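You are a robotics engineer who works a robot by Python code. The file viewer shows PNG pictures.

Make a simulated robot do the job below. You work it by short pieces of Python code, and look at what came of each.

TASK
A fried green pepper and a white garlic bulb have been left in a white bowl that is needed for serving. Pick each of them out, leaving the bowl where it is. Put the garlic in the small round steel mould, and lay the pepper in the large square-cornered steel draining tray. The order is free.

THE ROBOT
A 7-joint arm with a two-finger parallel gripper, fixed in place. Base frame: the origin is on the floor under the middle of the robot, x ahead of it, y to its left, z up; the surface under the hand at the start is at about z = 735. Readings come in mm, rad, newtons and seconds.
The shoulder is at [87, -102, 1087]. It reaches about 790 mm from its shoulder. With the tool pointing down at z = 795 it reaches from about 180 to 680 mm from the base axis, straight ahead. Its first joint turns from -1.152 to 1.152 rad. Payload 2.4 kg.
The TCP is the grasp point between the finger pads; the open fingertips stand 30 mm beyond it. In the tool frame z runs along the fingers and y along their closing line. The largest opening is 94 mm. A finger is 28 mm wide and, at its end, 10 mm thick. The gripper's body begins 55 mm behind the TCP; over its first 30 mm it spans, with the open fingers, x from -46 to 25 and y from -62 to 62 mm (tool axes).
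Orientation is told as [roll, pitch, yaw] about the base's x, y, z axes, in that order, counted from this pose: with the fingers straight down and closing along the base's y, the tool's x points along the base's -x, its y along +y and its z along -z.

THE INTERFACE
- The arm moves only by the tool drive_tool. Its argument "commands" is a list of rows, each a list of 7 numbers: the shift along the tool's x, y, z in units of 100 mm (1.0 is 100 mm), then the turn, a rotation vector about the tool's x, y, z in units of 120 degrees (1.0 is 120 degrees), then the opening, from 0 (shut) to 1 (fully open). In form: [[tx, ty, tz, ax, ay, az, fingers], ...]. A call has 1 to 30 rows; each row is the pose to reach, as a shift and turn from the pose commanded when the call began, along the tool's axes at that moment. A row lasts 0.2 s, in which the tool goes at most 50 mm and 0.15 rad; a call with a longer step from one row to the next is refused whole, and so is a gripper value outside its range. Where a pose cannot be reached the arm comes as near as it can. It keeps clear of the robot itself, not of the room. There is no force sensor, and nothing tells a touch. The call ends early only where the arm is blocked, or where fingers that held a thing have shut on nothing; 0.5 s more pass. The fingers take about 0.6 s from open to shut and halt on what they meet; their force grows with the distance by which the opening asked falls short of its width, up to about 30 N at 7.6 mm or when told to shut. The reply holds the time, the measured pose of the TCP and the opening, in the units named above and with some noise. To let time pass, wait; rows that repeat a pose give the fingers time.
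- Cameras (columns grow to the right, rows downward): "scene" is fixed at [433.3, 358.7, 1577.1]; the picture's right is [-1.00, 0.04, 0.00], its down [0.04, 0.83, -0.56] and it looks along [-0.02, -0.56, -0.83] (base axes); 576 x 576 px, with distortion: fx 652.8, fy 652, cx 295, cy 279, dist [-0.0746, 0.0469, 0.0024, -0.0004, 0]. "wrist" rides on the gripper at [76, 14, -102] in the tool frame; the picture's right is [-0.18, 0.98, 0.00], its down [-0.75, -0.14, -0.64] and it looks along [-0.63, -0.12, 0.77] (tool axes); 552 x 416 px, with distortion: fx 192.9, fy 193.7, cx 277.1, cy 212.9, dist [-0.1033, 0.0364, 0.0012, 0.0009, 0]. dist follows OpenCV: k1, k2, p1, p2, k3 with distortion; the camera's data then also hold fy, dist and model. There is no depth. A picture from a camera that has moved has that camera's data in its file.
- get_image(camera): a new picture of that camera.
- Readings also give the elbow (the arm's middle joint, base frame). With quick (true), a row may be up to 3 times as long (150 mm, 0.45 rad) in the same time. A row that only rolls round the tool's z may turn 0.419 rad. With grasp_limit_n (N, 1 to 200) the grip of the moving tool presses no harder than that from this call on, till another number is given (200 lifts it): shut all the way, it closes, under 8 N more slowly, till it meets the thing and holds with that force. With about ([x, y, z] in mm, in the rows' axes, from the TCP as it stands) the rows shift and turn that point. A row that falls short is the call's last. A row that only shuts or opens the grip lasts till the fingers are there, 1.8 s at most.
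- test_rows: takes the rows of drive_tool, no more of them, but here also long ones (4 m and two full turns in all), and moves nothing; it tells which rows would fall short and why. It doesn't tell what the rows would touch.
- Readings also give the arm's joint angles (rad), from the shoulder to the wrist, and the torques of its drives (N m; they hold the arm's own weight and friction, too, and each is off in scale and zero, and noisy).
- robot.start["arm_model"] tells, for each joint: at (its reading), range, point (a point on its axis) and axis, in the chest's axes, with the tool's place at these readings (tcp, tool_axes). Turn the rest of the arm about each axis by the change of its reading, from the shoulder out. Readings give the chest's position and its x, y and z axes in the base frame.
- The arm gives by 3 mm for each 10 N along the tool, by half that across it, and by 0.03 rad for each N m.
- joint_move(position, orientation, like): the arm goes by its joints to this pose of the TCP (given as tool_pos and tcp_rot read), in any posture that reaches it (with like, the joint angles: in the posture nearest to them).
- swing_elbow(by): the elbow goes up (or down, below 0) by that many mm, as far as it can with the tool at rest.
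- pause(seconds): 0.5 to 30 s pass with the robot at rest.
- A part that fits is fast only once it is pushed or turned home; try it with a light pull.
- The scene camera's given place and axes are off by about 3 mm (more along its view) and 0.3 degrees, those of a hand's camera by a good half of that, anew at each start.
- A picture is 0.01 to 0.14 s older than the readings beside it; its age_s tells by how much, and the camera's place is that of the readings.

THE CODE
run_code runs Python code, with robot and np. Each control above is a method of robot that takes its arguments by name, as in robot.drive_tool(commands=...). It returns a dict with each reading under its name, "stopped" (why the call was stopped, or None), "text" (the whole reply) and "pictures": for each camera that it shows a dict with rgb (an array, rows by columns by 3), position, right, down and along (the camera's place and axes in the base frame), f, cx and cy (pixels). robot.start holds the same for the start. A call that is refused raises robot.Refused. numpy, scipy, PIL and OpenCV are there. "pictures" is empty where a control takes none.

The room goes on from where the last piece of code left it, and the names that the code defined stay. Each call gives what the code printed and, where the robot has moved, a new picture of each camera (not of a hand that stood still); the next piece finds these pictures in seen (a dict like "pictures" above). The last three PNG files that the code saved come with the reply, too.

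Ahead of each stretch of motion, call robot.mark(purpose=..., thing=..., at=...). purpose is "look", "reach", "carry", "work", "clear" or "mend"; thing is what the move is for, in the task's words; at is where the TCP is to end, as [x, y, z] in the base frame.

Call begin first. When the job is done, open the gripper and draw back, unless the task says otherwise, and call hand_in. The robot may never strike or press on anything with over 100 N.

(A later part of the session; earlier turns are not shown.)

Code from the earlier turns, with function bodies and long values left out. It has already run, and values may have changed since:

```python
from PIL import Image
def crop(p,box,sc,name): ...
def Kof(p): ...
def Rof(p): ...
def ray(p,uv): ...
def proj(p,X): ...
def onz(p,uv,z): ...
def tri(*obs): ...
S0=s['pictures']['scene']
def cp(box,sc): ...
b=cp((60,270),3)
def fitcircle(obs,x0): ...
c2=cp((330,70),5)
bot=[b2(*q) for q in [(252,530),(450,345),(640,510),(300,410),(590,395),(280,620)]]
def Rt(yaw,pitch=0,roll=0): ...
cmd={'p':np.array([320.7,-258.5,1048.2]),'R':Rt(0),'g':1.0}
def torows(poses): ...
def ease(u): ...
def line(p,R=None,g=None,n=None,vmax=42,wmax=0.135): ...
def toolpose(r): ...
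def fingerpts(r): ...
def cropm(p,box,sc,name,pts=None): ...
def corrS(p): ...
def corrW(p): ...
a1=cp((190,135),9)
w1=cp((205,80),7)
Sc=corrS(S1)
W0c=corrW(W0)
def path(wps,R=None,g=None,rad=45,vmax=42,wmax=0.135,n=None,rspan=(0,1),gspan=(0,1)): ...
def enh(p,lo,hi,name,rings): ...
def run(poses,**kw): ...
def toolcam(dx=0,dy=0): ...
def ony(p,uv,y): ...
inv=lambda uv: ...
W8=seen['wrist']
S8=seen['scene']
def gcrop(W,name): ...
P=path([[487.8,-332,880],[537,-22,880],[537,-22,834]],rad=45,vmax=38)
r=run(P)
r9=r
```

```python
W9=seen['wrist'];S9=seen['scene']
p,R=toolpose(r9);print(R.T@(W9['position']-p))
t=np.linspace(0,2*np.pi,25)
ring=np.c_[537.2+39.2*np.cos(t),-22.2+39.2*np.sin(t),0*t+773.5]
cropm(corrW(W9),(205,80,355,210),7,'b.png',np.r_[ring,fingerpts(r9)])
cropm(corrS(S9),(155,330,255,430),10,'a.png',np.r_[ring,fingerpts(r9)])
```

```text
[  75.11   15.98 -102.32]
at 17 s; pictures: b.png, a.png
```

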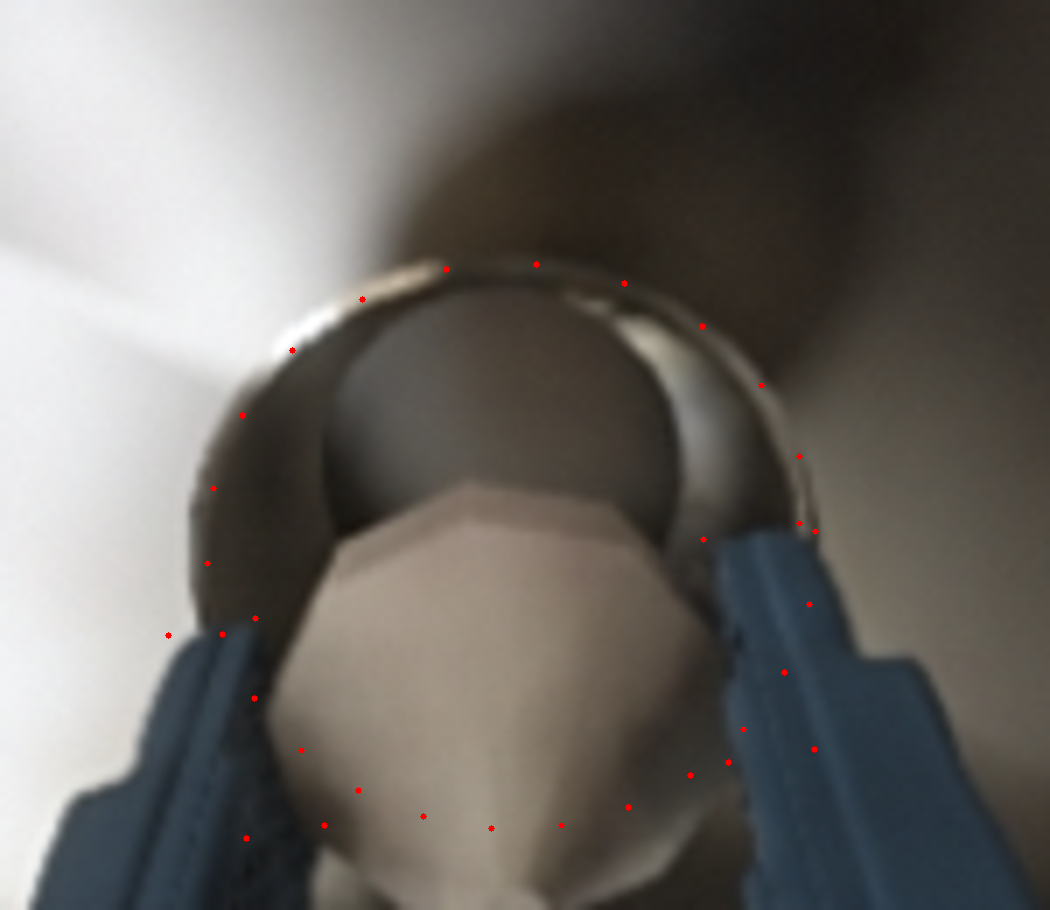

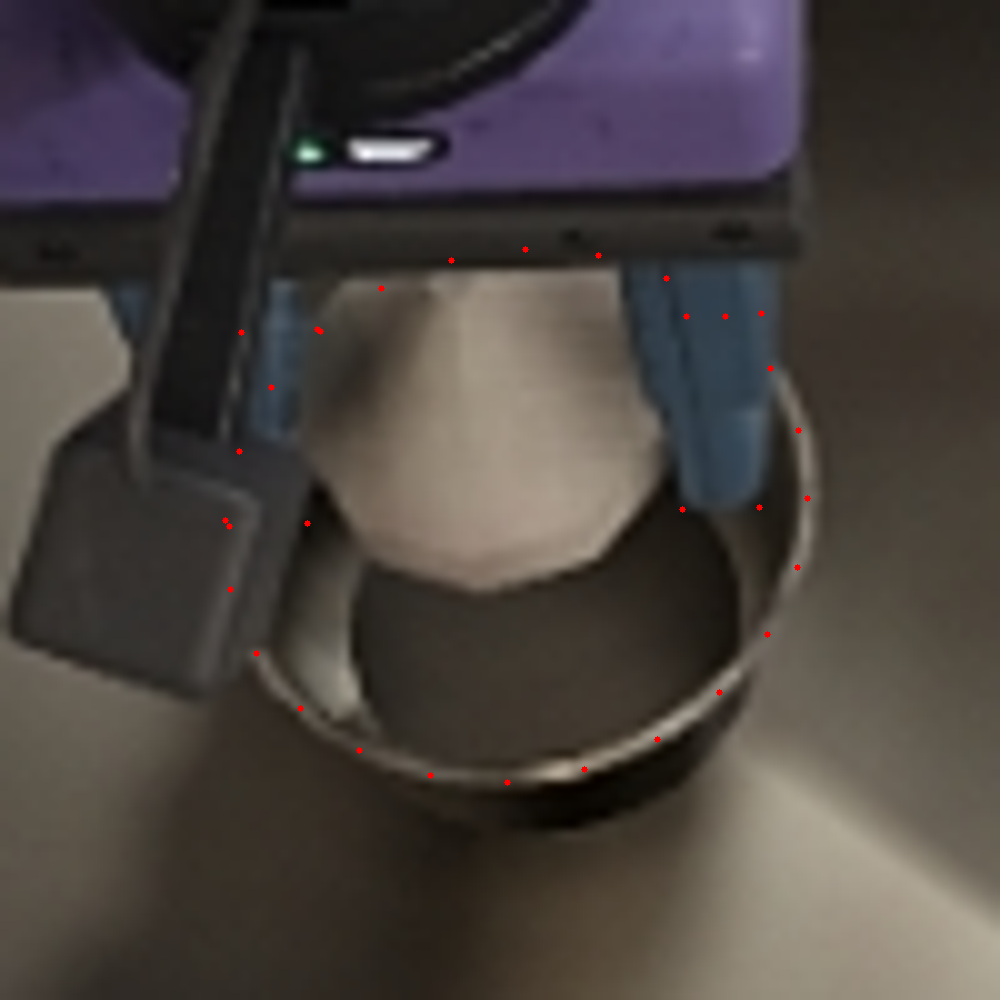

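```python
robot.mark(purpose="carry",thing="white garlic bulb",at=[536.6,-22,806])
r=run(path([[536.6,-22,806]],n=4));r10=r
if not r['stopped'] and r['tool_pos'][2]<809 and r['joint torques'][2]<-8:
    robot.mark(purpose="clear",thing="white garlic bulb",at=[536.6,-22,806])
    r=run([(cmd['p'],cmd['R'],54/94)])
```

```text
{'clock': 18.2, 'tool_pos': [536.3, -21.5, 808.8], 'tcp_rot': [0.0, 0.001, -1.571], 'gripper_width': 48.3, 'joint angles': [0.089, -0.065, 1.056, 1.655, 0.002, 0.431, 1.545], 'joint torques': [0.96, 0.45, -5.37, -1.69, -0.12, -0.55, -0.11], 'stopped': None} cmd [536.6 -22.  806. ]
at 18 s; pictures: scene, wrist
```

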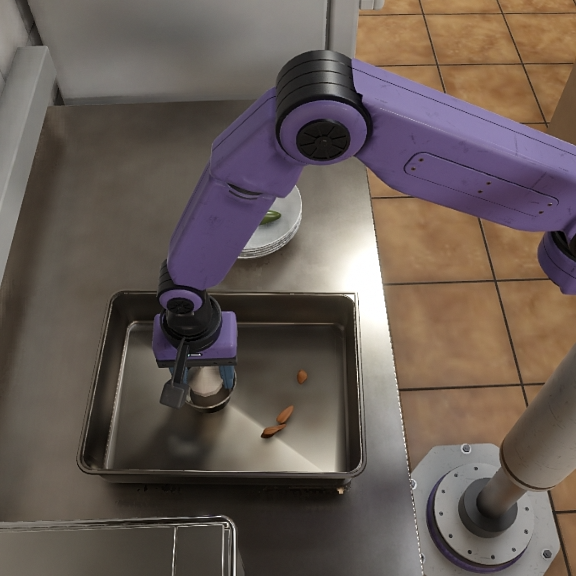

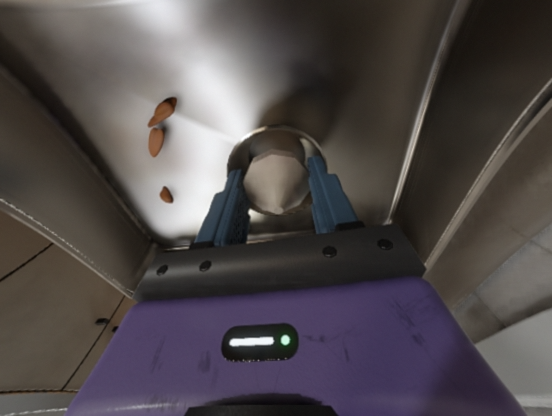

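```python
W10=seen['wrist'];S10=seen['scene']
p,R=toolpose(r10);print(R.T@(W10['position']-p))
cropm(corrW(W10),(205,100,355,230),7,'b.png',np.r_[ring])
cropm(corrS(S10),(155,330,255,430),10,'a.png',np.r_[ring,fingerpts(r10)])
```

```text
[  76.01   14.48 -102.12]
at 18 s; pictures: b.png, a.png
```

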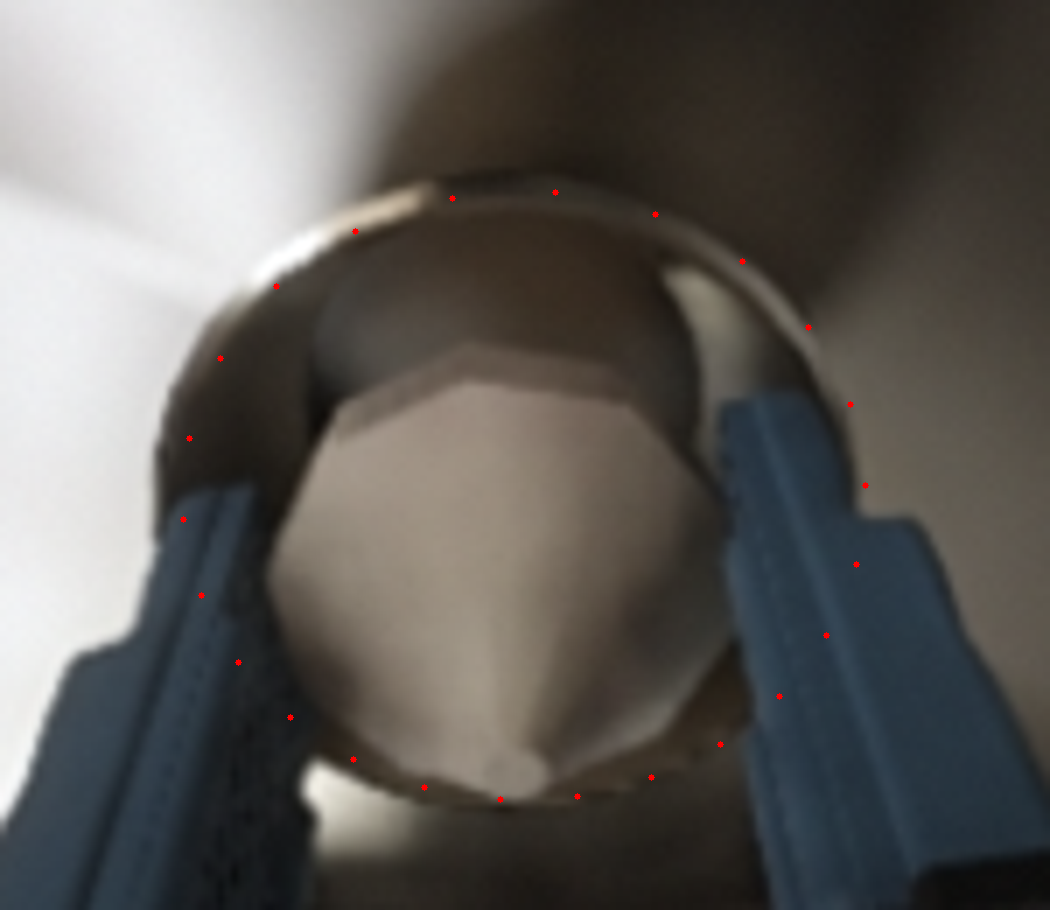

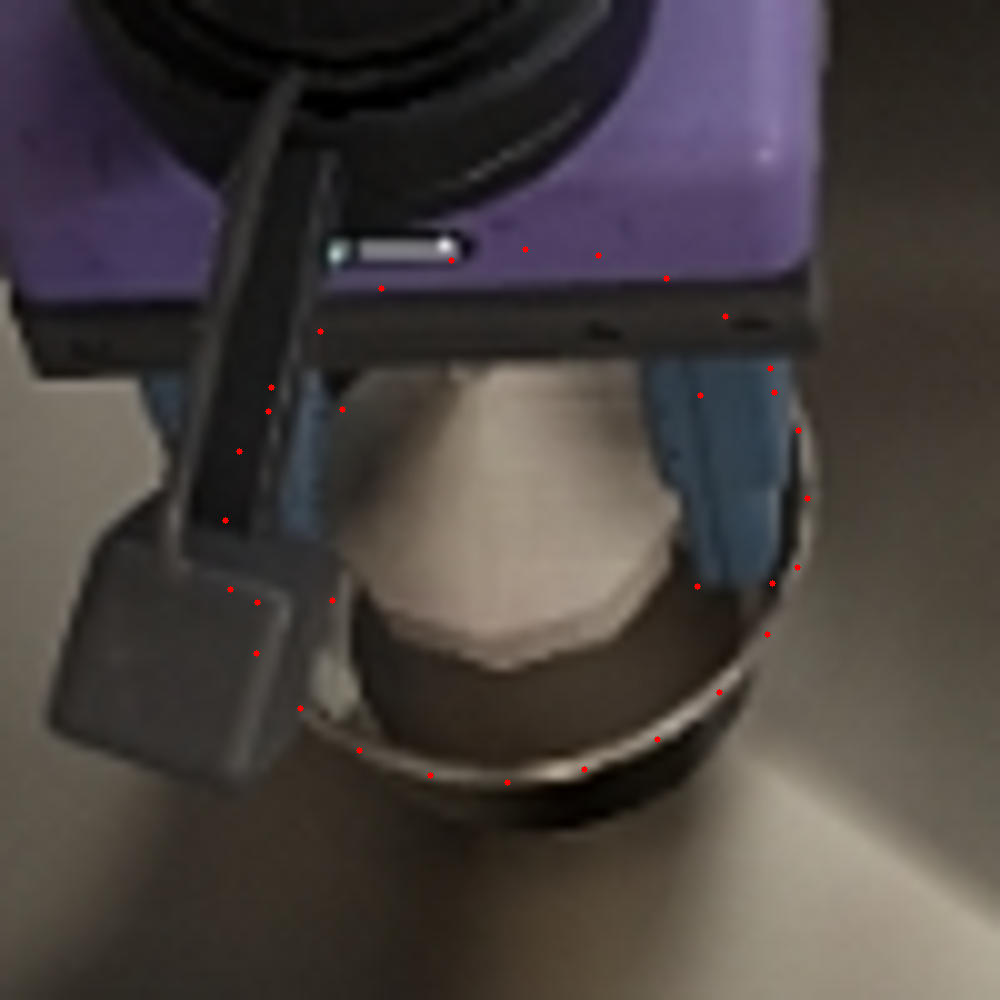

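```python
robot.mark(purpose="clear",thing="white garlic bulb",at=[536.6,-22,811])
q=np.array([536.6,-22,811.])
r=run([(q,cmd['R'],0),(q,cmd['R'],56/94)]);r11=r
```

```text
{'clock': 18.9, 'tool_pos': [535.1, -22.4, 810.2], 'tcp_rot': [0.0, 0.001, -1.571], 'gripper_width': 56.7, 'joint angles': [0.089, -0.063, 1.051, 1.662, 0.002, 0.429, 1.545], 'joint torques': [-0.05, -0.37, -9.63, -1.7, -0.06, 0.05, -0.01], 'stopped': None} cmd [536.6 -22.  811. ]
at 19 s; pictures: scene, wrist
```

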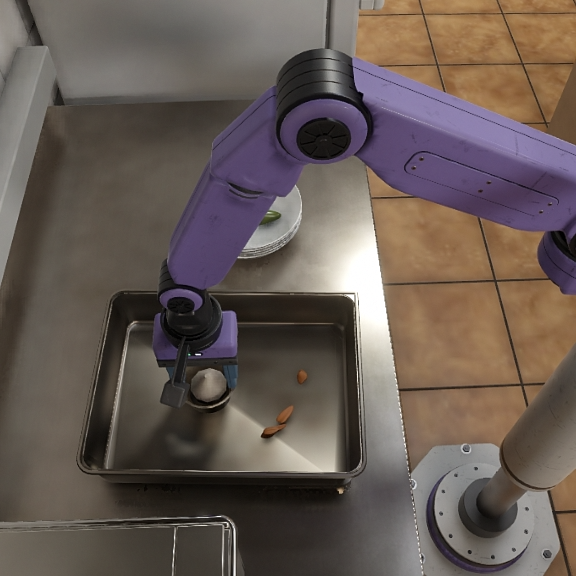

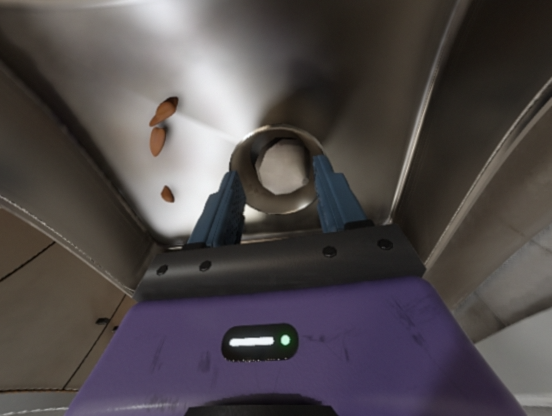

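```python
S8c=corrS(S8)
print(onz(S8c,a1(820,717),770),onz(S8c,a1(487,748),771),onz(S8c,a1(625,738),771))
robot.mark(purpose="reach",thing="fried green pepper",at=[464,-307,796])
P=path([[536.6,-22,872],[464,-307,872],[464,-307,836]],Rt(3),36/94,rad=45,rspan=(0.08,1),gspan=(0.3,0.6),wmax=0.145)
print(len(P),robot.test_rows(commands=torows(P))['text'])
print([ (np.round(p),round(g*94)) for p,R,g in P[:6]])
```

```text
[ 428.13 -309.64  770.  ] [ 487.2  -304.35  771.  ] [ 462.78 -305.53  771.  ]
20 every row is in reach
[(array([537., -22., 813.]), 56), (array([537., -22., 820.]), 56), (array([537., -22., 831.]), 56), (array([536., -24., 845.]), 56), (array([534., -33., 861.]), 56), (array([529., -51., 871.]), 56)]
at 19 s; pictures: scene, wrist
```

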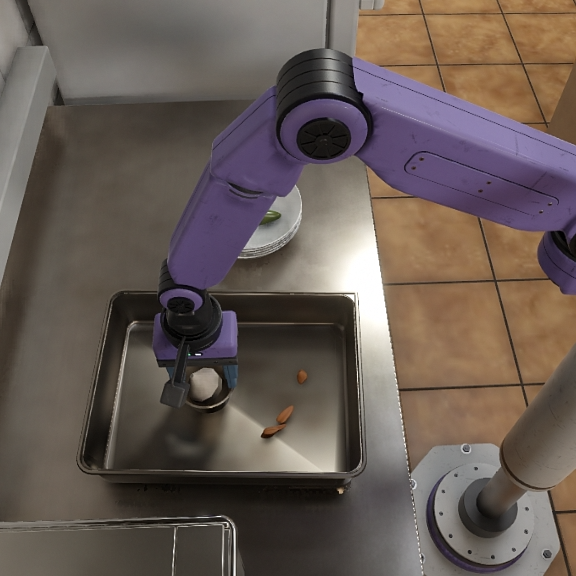

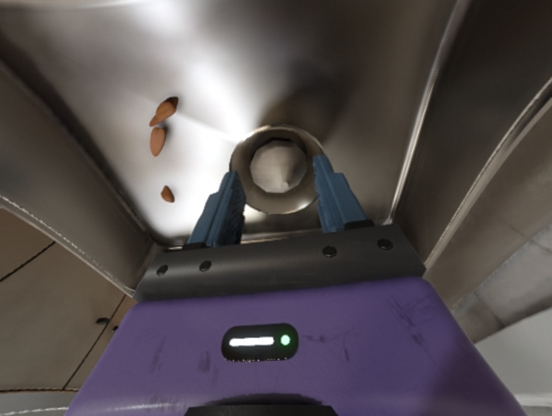

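```python
robot.mark(purpose="reach",thing="fried green pepper",at=[464,-306,796])
r=run(P);r12=r
```

```text
{'clock': 23.4, 'tool_pos': [462.0, -309.1, 834.5], 'tcp_rot': [0.0, 0.0, 0.049], 'gripper_width': 36.6, 'joint angles': [0.672, -0.11, 1.019, 1.585, 0.003, 0.539, -0.616], 'joint torques': [0.11, -0.42, -9.74, -1.94, -0.05, -0.04, -0.03], 'stopped': None} cmd [ 464. -307.  836.]
at 23 s; pictures: scene, wrist
```

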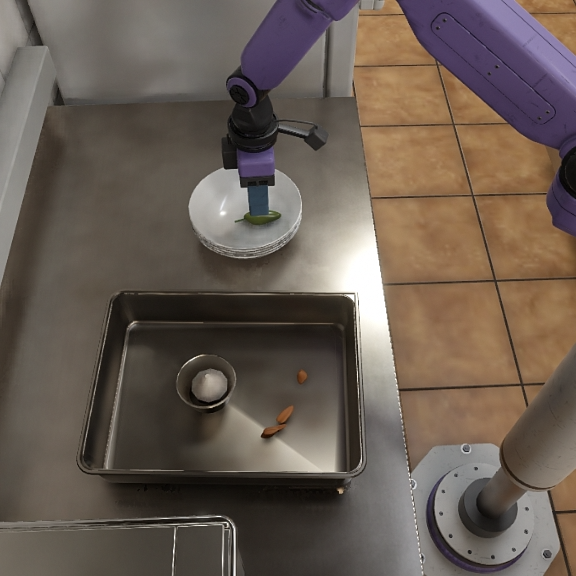

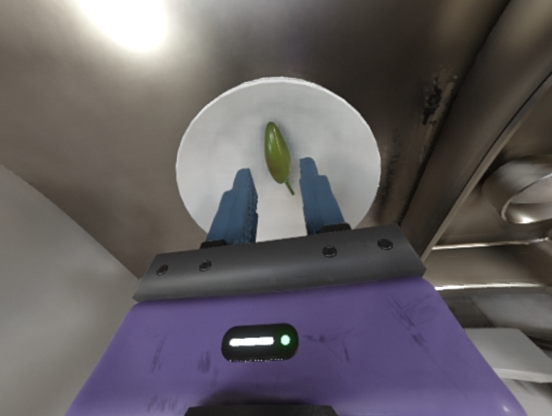

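```python
S12=seen['scene'];W12=seen['wrist']
p,R=toolpose(r12);print(R.T@(W12['position']-p))
cropm(corrS(S12),(200,160,310,270),9,'a.png',fingerpts(r12))
cropm(corrW(W12),(205,80,355,210),7,'b.png',fingerpts(r12))
```

```text
[  75.33   15.51 -102.1 ]
at 23 s; pictures: a.png, b.png
```

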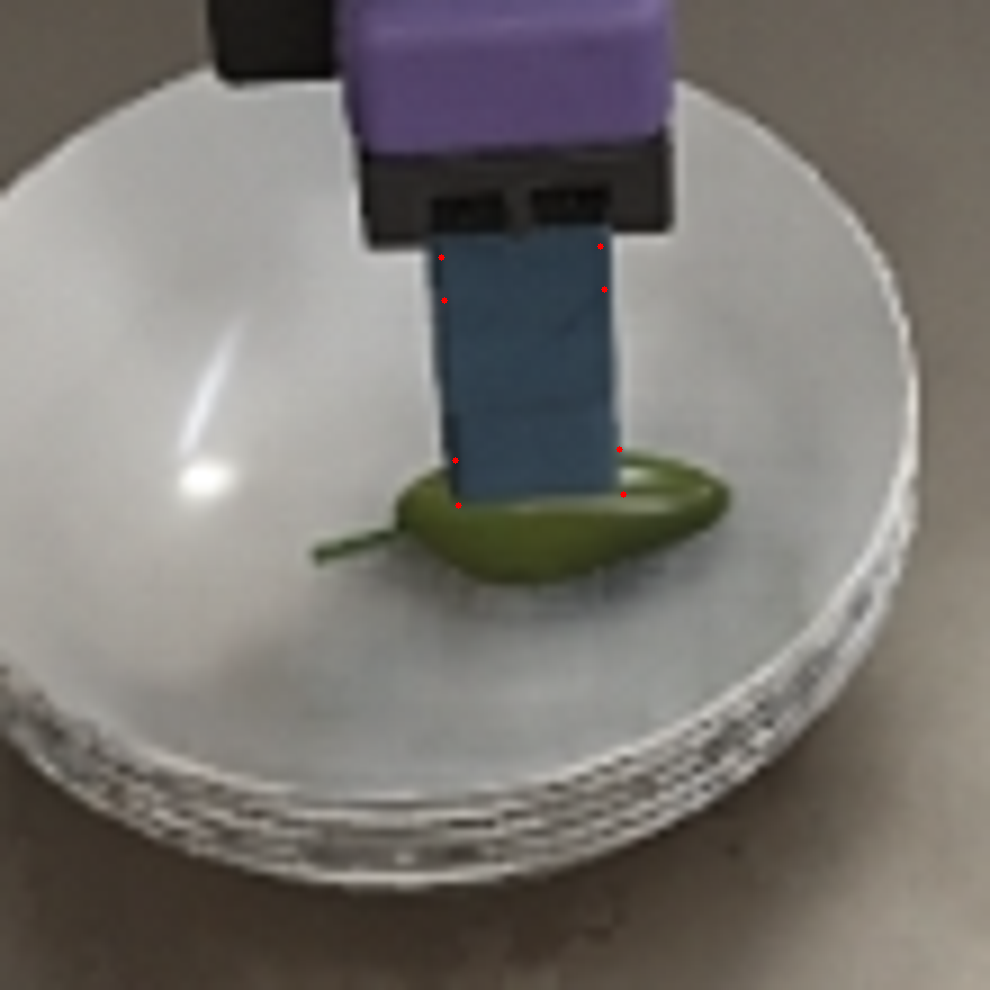

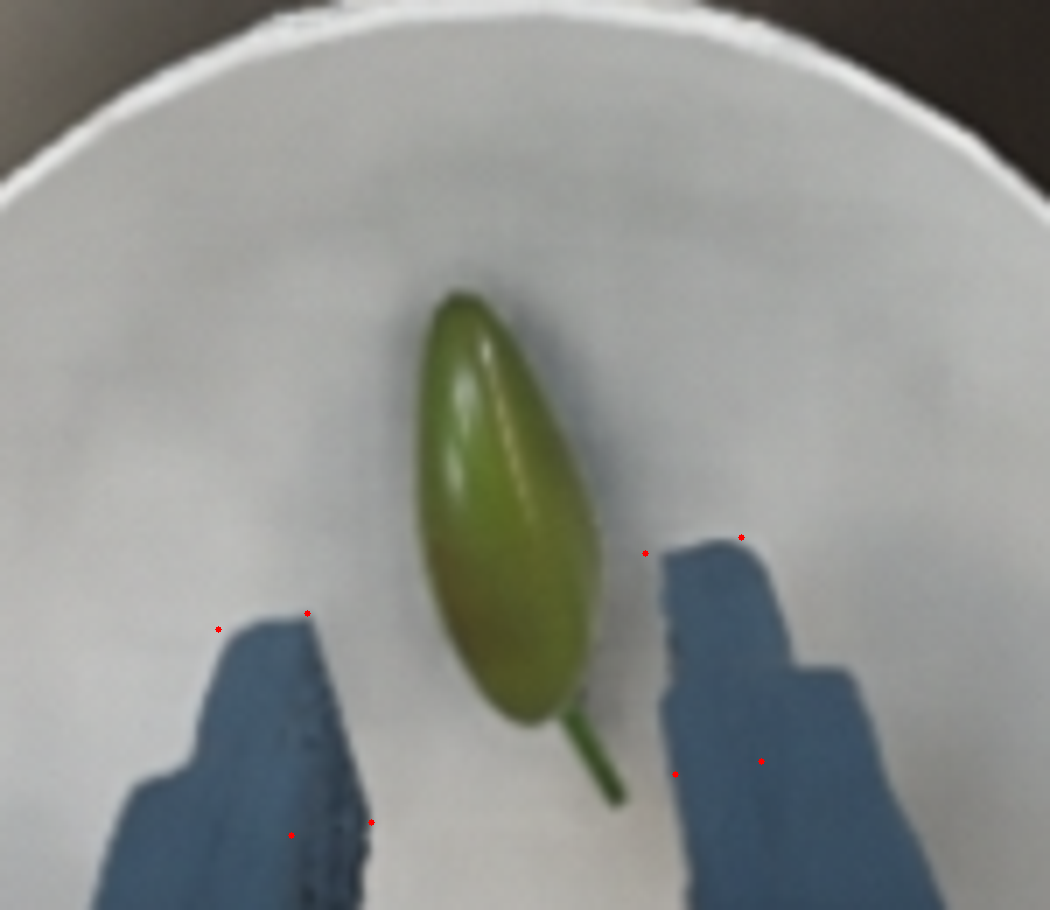

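```python
a2=cp((200,160),9);W12c=corrW(W12);S12c=corrS(S12);W8c=corrW(W8)
print('tip',tri((S12c,a2(729,493)),(W12c,w1(460,293)),(W8c,(200,146))))
print('stem',tri((S12c,a2(313,556)),(W12c,w1(620,803)),(W8c,(284,113.5))))
def mask(p):
    im=p['rgb'].astype(float);return (im[...,1]-im[...,2])/(im[...,1]+10)
from scipy.ndimage import map_coordinates
G=np.mgrid[420:495:1.,-325:-285:.5,750:795:.5].reshape(3,-1).T;ok=np.ones(len(G),bool)
for p in(S8c,W8c,W12c):
    uv=proj(p,G[ok]);v=map_coordinates(mask(p),[uv[:,1],uv[:,0]],order=1)>0.22;ok[np.where(ok)[0][~v]]=False
H=G[ok]
for x in range(430,490,5):
    h=H[H[:,0]==x]
    if len(h): print(x,h[:,1].min(),h[:,1].max(),h[:,2].min(),h[:,2].max(),h.mean(0))
print([onz(W12c,w1(*q),771) for q in [(418,470),(428,560),(450,635),(575,470),(598,550),(594,620)]])
```

```text
tip (array([ 427.96, -308.51,  769.73]), [0.9, 0.8, 1.3])
stem (array([ 501.52, -296.44,  771.64]), [0.6, 0.4, 0.7])
430 -312.0 -306.0 762.5 772.5 [ 430.   -309.17  768.29]
435 -314.5 -302.5 754.0 783.0 [ 435.   -308.67  769.14]
440 -316.5 -299.5 750.0 791.0 [ 440.   -307.88  770.08]
445 -318.0 -297.0 750.0 794.5 [ 445.   -307.24  770.08]
450 -319.0 -297.0 750.0 794.5 [ 450.   -306.53  771.25]
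455 -319.5 -296.5 750.0 794.5 [ 455.   -307.26  769.48]
460 -320.5 -296.5 750.0 794.5 [ 460.   -307.89  767.18]
465 -321.0 -296.5 750.0 794.5 [ 465.   -307.64  768.17]
470 -321.0 -297.0 750.0 792.5 [ 470.   -307.97  767.39]
475 -320.5 -298.0 750.0 793.5 [ 475.   -308.24  767.16]
480 -318.5 -298.0 750.0 792.5 [ 480.   -308.21  767.01]
485 -312.5 -297.5 755.0 787.5 [ 485.   -305.62  769.84]
[array([ 447.51, -317.51,  771.  ]), array([ 459.71, -318.36,  771.  ]), array([ 470.91, -317.28,  771.  ]), array([ 450.23, -297.93,  771.  ]), array([ 461.36, -296.12,  771.  ]), array([ 471.34, -297.65,  771.  ])]
at 23 s; pictures: none, as the robot has not moved
```

```python
robot.mark(purpose="reach",thing="fried green pepper",at=[464,-307,796])
r=run(path([[465,-306,797]],Rt(2),n=4));r13=r
if not r['stopped'] and r['tool_pos'][2]<798.5:
    r=run([(cmd['p'],cmd['R'],0.0)],grasp_limit_n=9);r14=r
```

```text
{'clock': 24.6, 'tool_pos': [463.3, -308.6, 796.1], 'tcp_rot': [0.0, 0.002, 0.039], 'gripper_width': 36.6, 'joint angles': [0.665, -0.103, 1.133, 1.524, 0.003, 0.487, -0.604], 'joint torques': [-0.17, -0.3, -9.86, -2.14, -0.03, 0.1, -0.05], 'stopped': None} cmd [ 465. -306.  797.]
{'clock': 26.4, 'tool_pos': [463.3, -308.6, 796.0], 'tcp_rot': [0.005, -0.001, 0.035], 'gripper_width': 18.5, 'joint angles': [0.665, -0.103, 1.133, 1.524, 0.005, 0.487, -0.602], 'joint torques': [0.05, -0.34, -9.79, -2.09, -0.02, 0.06, -0.06], 'stopped': None} cmd [ 465. -306.  797.]
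at 26 s; pictures: scene, wrist
```

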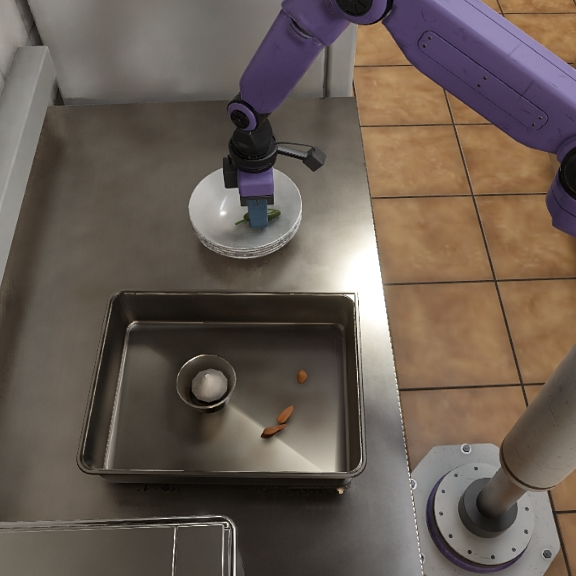

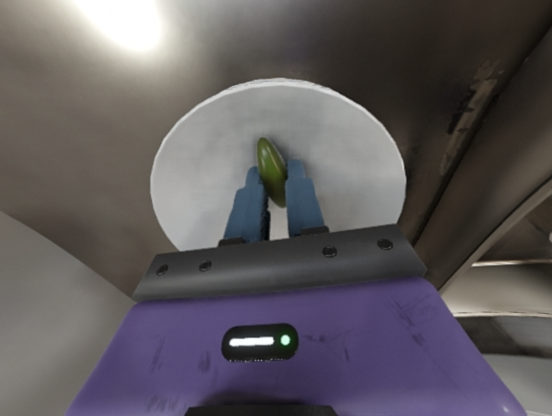

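```python
S14=seen['scene'];W14=seen['wrist']
cropm(corrS(S14),(200,160,310,270),9,'a.png',fingerpts(r))
cropm(corrW(W14),(205,110,355,240),7,'b.png',fingerpts(r))
```

```text
at 26 s; pictures: a.png, b.png
```

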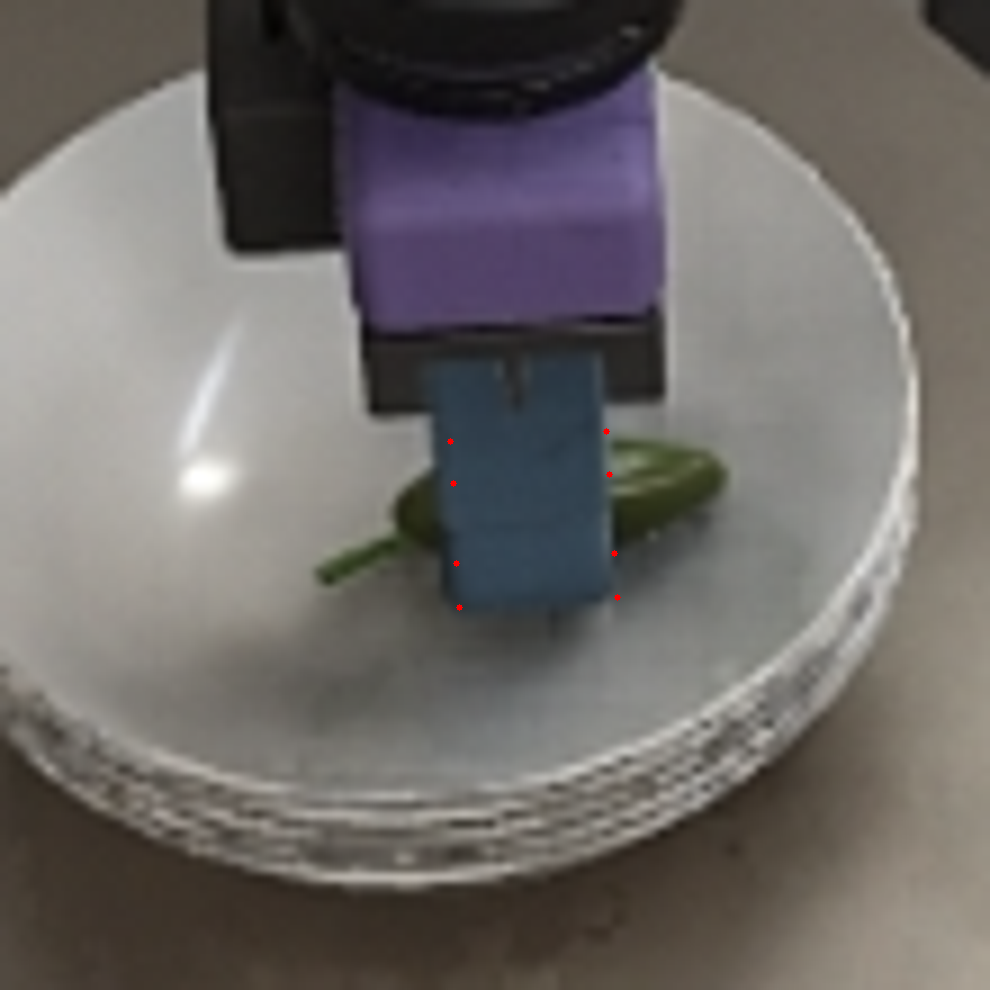

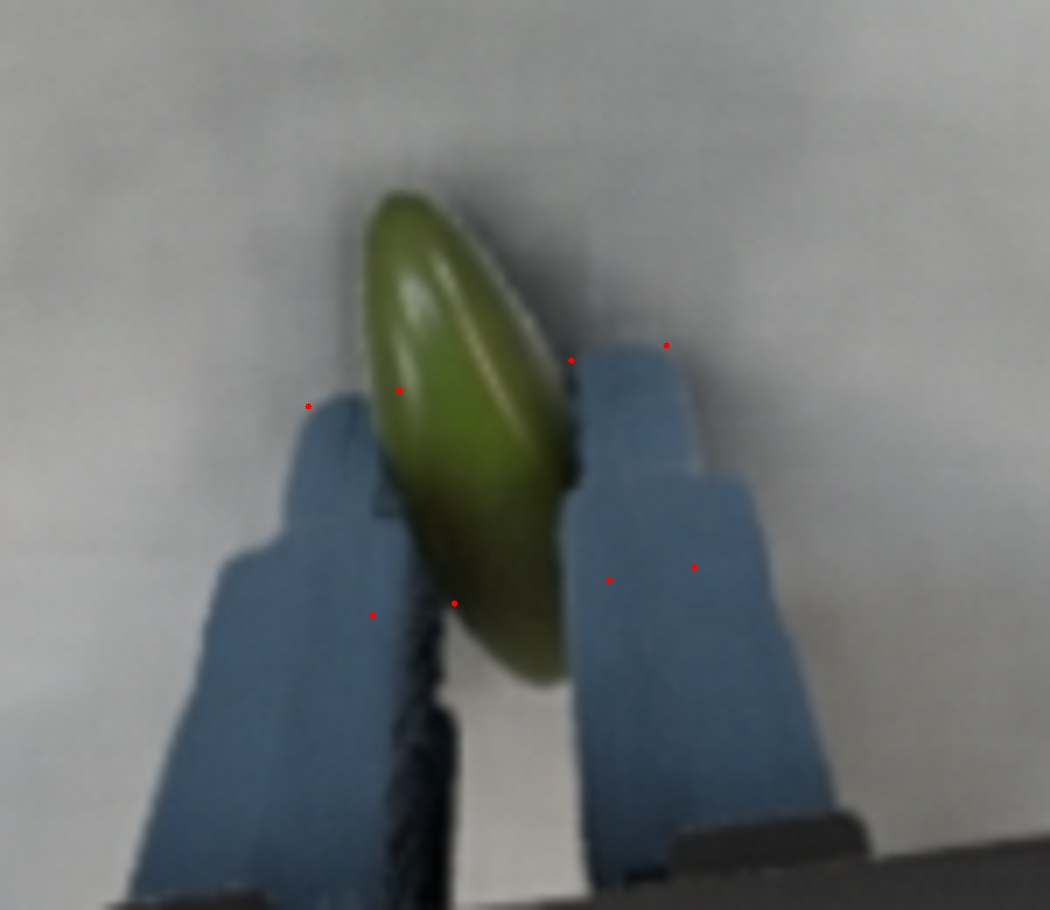

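```python
W9c=corrW(W9)
print('mould floor',fitcircle([(Sc,uv) for uv in bot]+[(W9c,w1(*q)) for q in [(322,450),(345,375),(410,315),(500,285),(600,315),(660,385),(682,470),(670,540)]],[537,-22,738,27]))
print('almonds',tri((Sc,b(726,320)),(W9c,(175,183)),(W0c,c2(275,313))),tri((Sc,b(676,434)),(W9c,(168,133)),(W0c,c2(405,352))))
print('tip',tri((corrS(S14),a2(725,472)),(corrW(W14),w1(403,193))))
P=path([[465,-306,872],[452,-87,872],[452,-87,782]],rad=40,vmax=40)
print(len(P),[np.round(p) for p,R,g in P])
```

```text
mould floor (array([536.37, -19.62, 743.92,  26.55]), array([ 0.17, -0.3 ,  0.28,  0.4 , -0.09, -0.09, -0.17,  0.04, -0.28,
        0.46,  0.15, -0.55, -0.38,  0.36]))
almonds (array([407.  , -41.08, 736.56]), [0.8, 1.5, 1.5]) (array([432.29,  16.92, 740.92]), [0.7, 0.8, 0.6])
tip (array([ 419.68, -312.24,  767.91]), [9.7, 9.7])
14 [array([ 465., -306.,  801.]), array([ 465., -306.,  815.]), array([ 465., -306.,  836.]), array([ 464., -297.,  861.]), array([ 463., -266.,  872.]), array([ 460., -228.,  872.]), array([ 458., -189.,  872.]), array([ 456., -150.,  872.]), array([ 454., -112.,  870.]), array([452., -89., 848.]), array([452., -87., 821.]), array([452., -87., 800.]), array([452., -87., 786.]), array([452., -87., 782.])]
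at 26 s; pictures: none, as the robot has not moved
```

```python
robot.mark(purpose="carry",thing="fried green pepper",at=[452,-87,773])
P=path([[465,-306,872],[453,-86,872],[453,-86,773.5]],rad=40,vmax=36)
r=run(P);r15=r
```

```text
{'clock': 29.9, 'tool_pos': [451.7, -86.2, 773.4], 'tcp_rot': [0.005, -0.001, 0.035], 'gripper_width': 18.5, 'joint angles': [0.421, -0.323, 1.079, 1.932, 0.019, 0.131, -0.154], 'joint torques': [-0.2, -0.17, -8.72, -0.67, -0.03, 0.13, -0.06], 'stopped': None} cmd [453.  -86.  773.5]
at 30 s; pictures: scene, wrist
```

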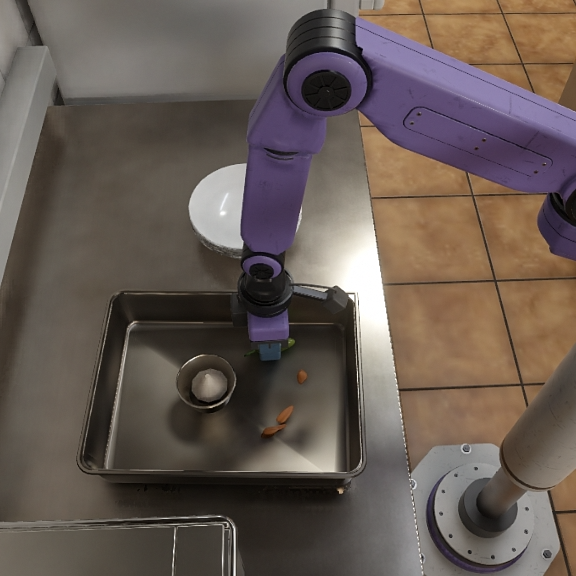

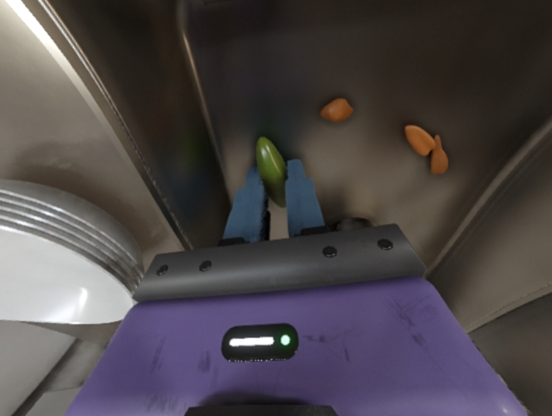

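```python
S15=seen['scene'];W15=seen['wrist']
cropm(corrS(S15),(215,290,325,400),9,'a.png',fingerpts(r))
cropm(corrW(W15),(205,110,355,240),7,'b.png',fingerpts(r))
```

```text
at 30 s; pictures: a.png, b.png
```

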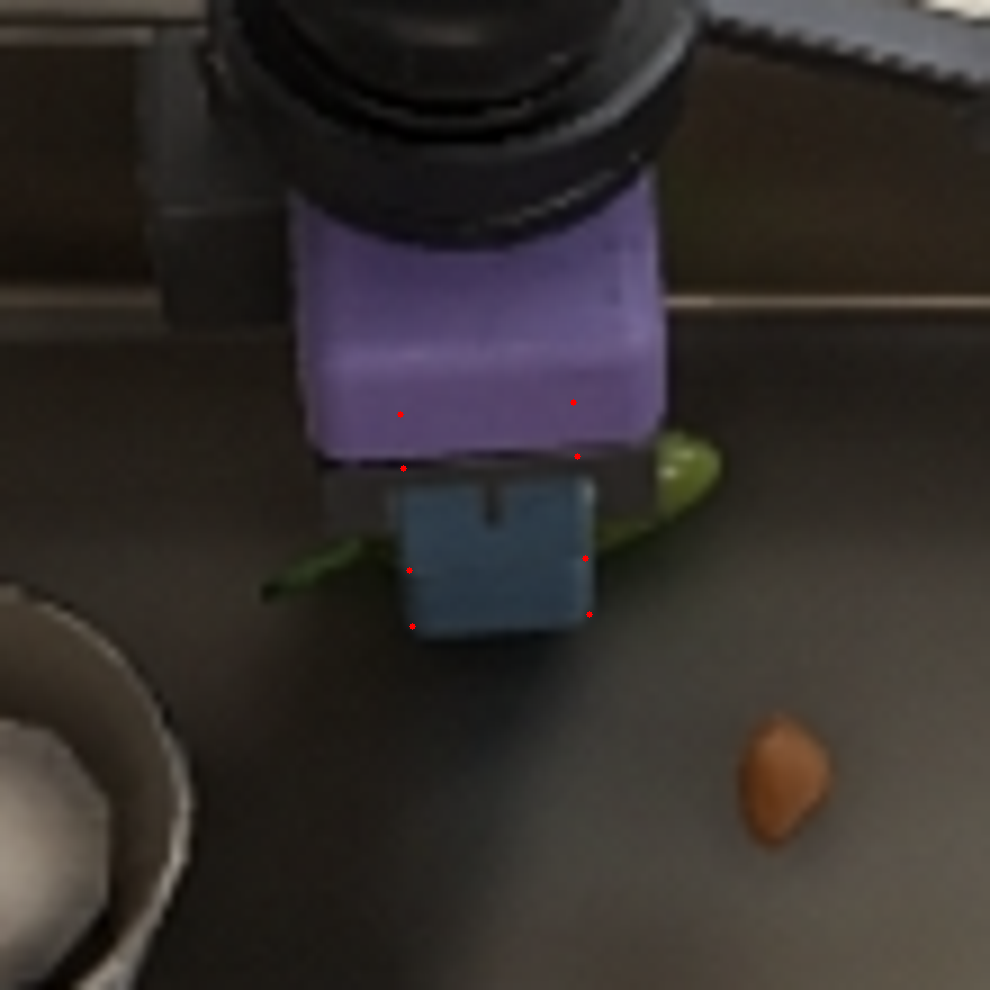

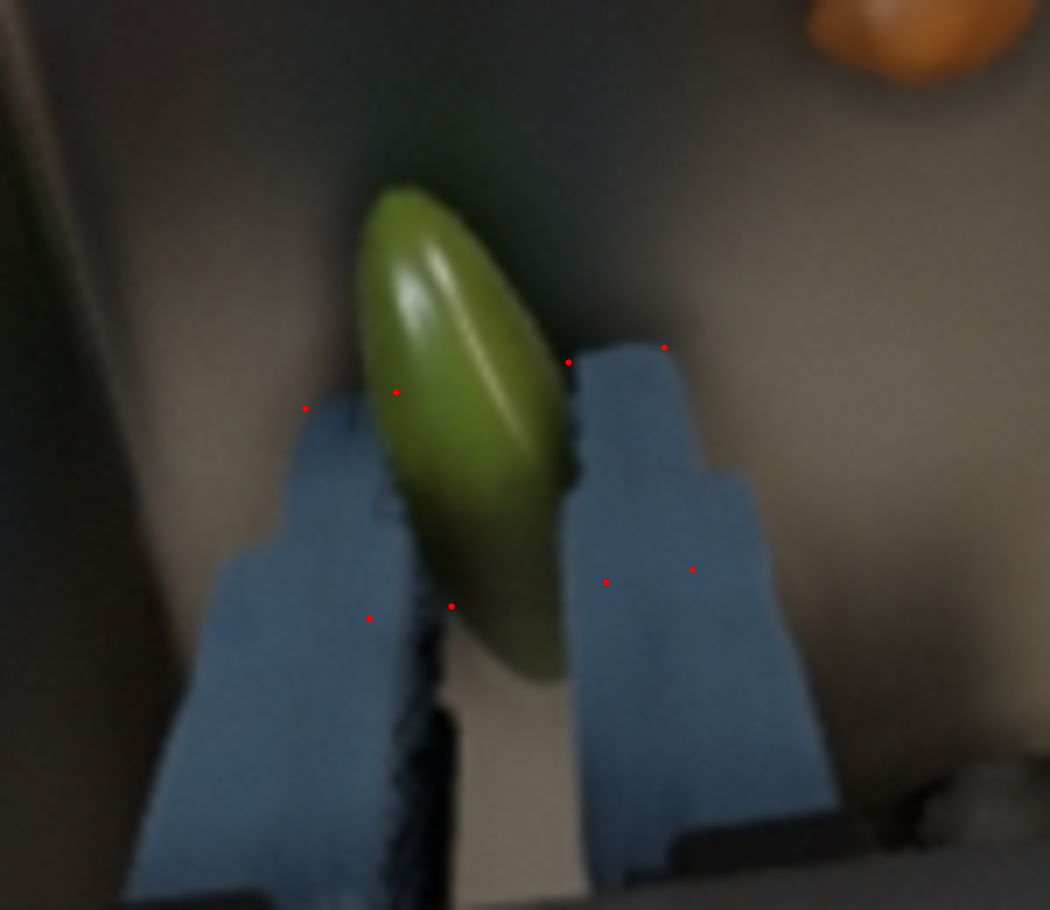

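```python
q=np.array([453,-86,771.])
robot.mark(purpose="clear",thing="fried green pepper",at=[400,-130,950])
r=run([(q,cmd['R'],0),(q,cmd['R'],38/94)])
if not r['stopped'] and r['gripper_width']>30:
    r=run(path([[453,-86,880],[400,-130,950]],g=1.0,gspan=(0.55,0.95),rad=40))
```

```text
{'clock': 30.8, 'tool_pos': [451.7, -85.7, 770.1], 'tcp_rot': [0.005, -0.001, 0.035], 'gripper_width': 38.7, 'joint angles': [0.421, -0.323, 1.089, 1.923, 0.021, 0.131, -0.154], 'joint torques': [-0.04, -0.32, -8.62, -0.45, -0.09, -0.03, 0.0], 'stopped': None} cmd [453. -86. 771.]
{'clock': 32.7, 'tool_pos': [399.1, -130.1, 951.1], 'tcp_rot': [0.003, -0.006, 0.039], 'gripper_width': 93.8, 'joint angles': [0.522, -0.297, 0.417, 2.246, 0.009, 0.475, -0.271], 'joint torques': [0.39, 0.03, -5.93, -2.3, -0.11, 0.15, -0.09], 'stopped': None} cmd [ 400. -130.  950.]
at 33 s; pictures: scene, wrist
```

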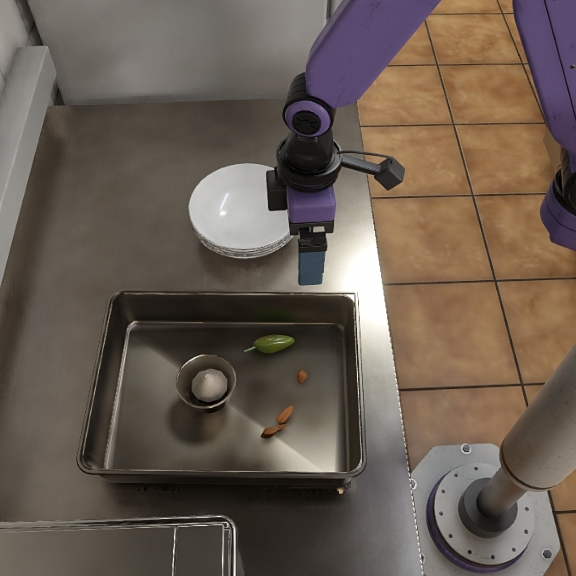

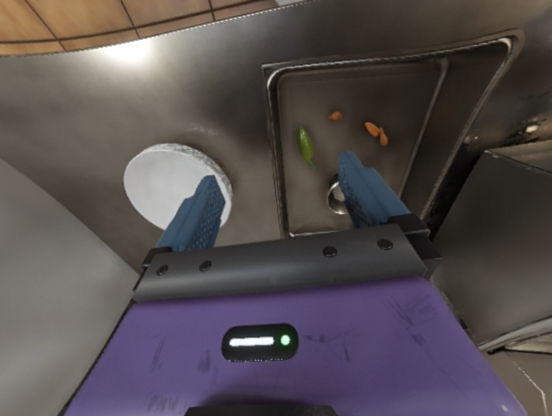

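```python
E=robot.get_image(camera='scene')['pictures']['scene']
im=np.hstack([S0['rgb'][150:500,60:380],E['rgb'][150:500,60:380]])
Image.fromarray(im).resize((1280,700),Image.BICUBIC).save('a.png')
```

```text
at 33 s; pictures: a.png
```

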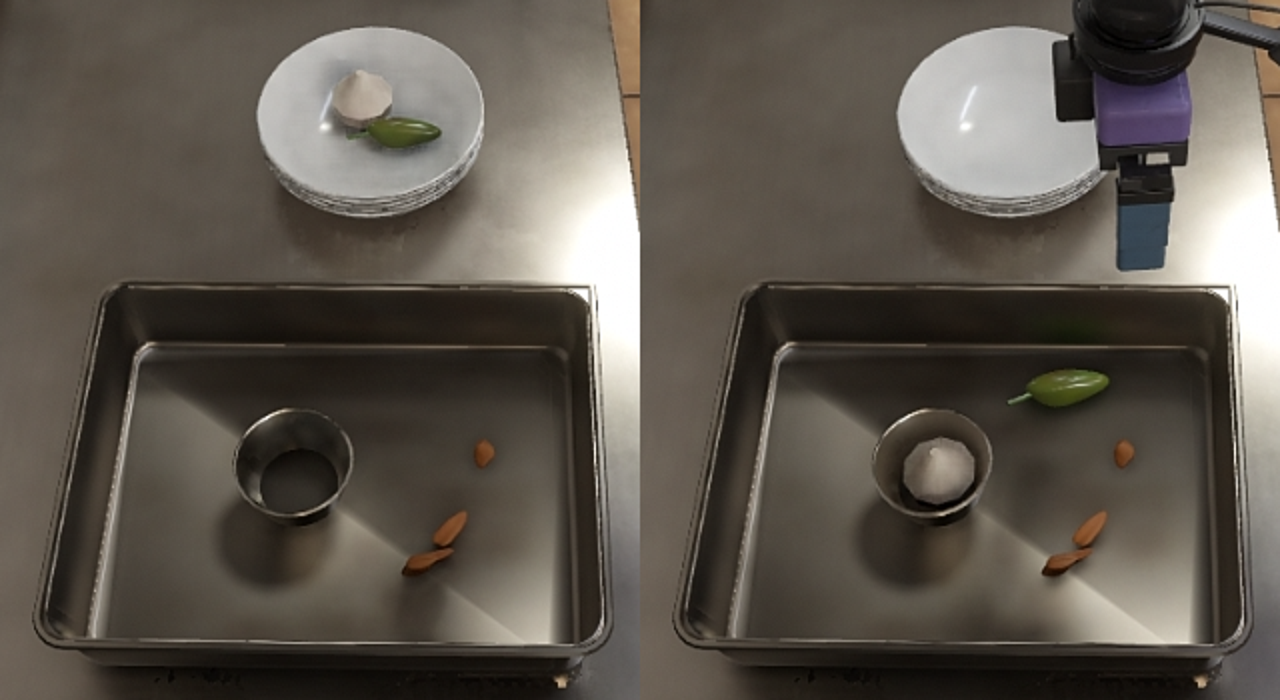

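Request:
hand_in()

```text
Handed in.
```

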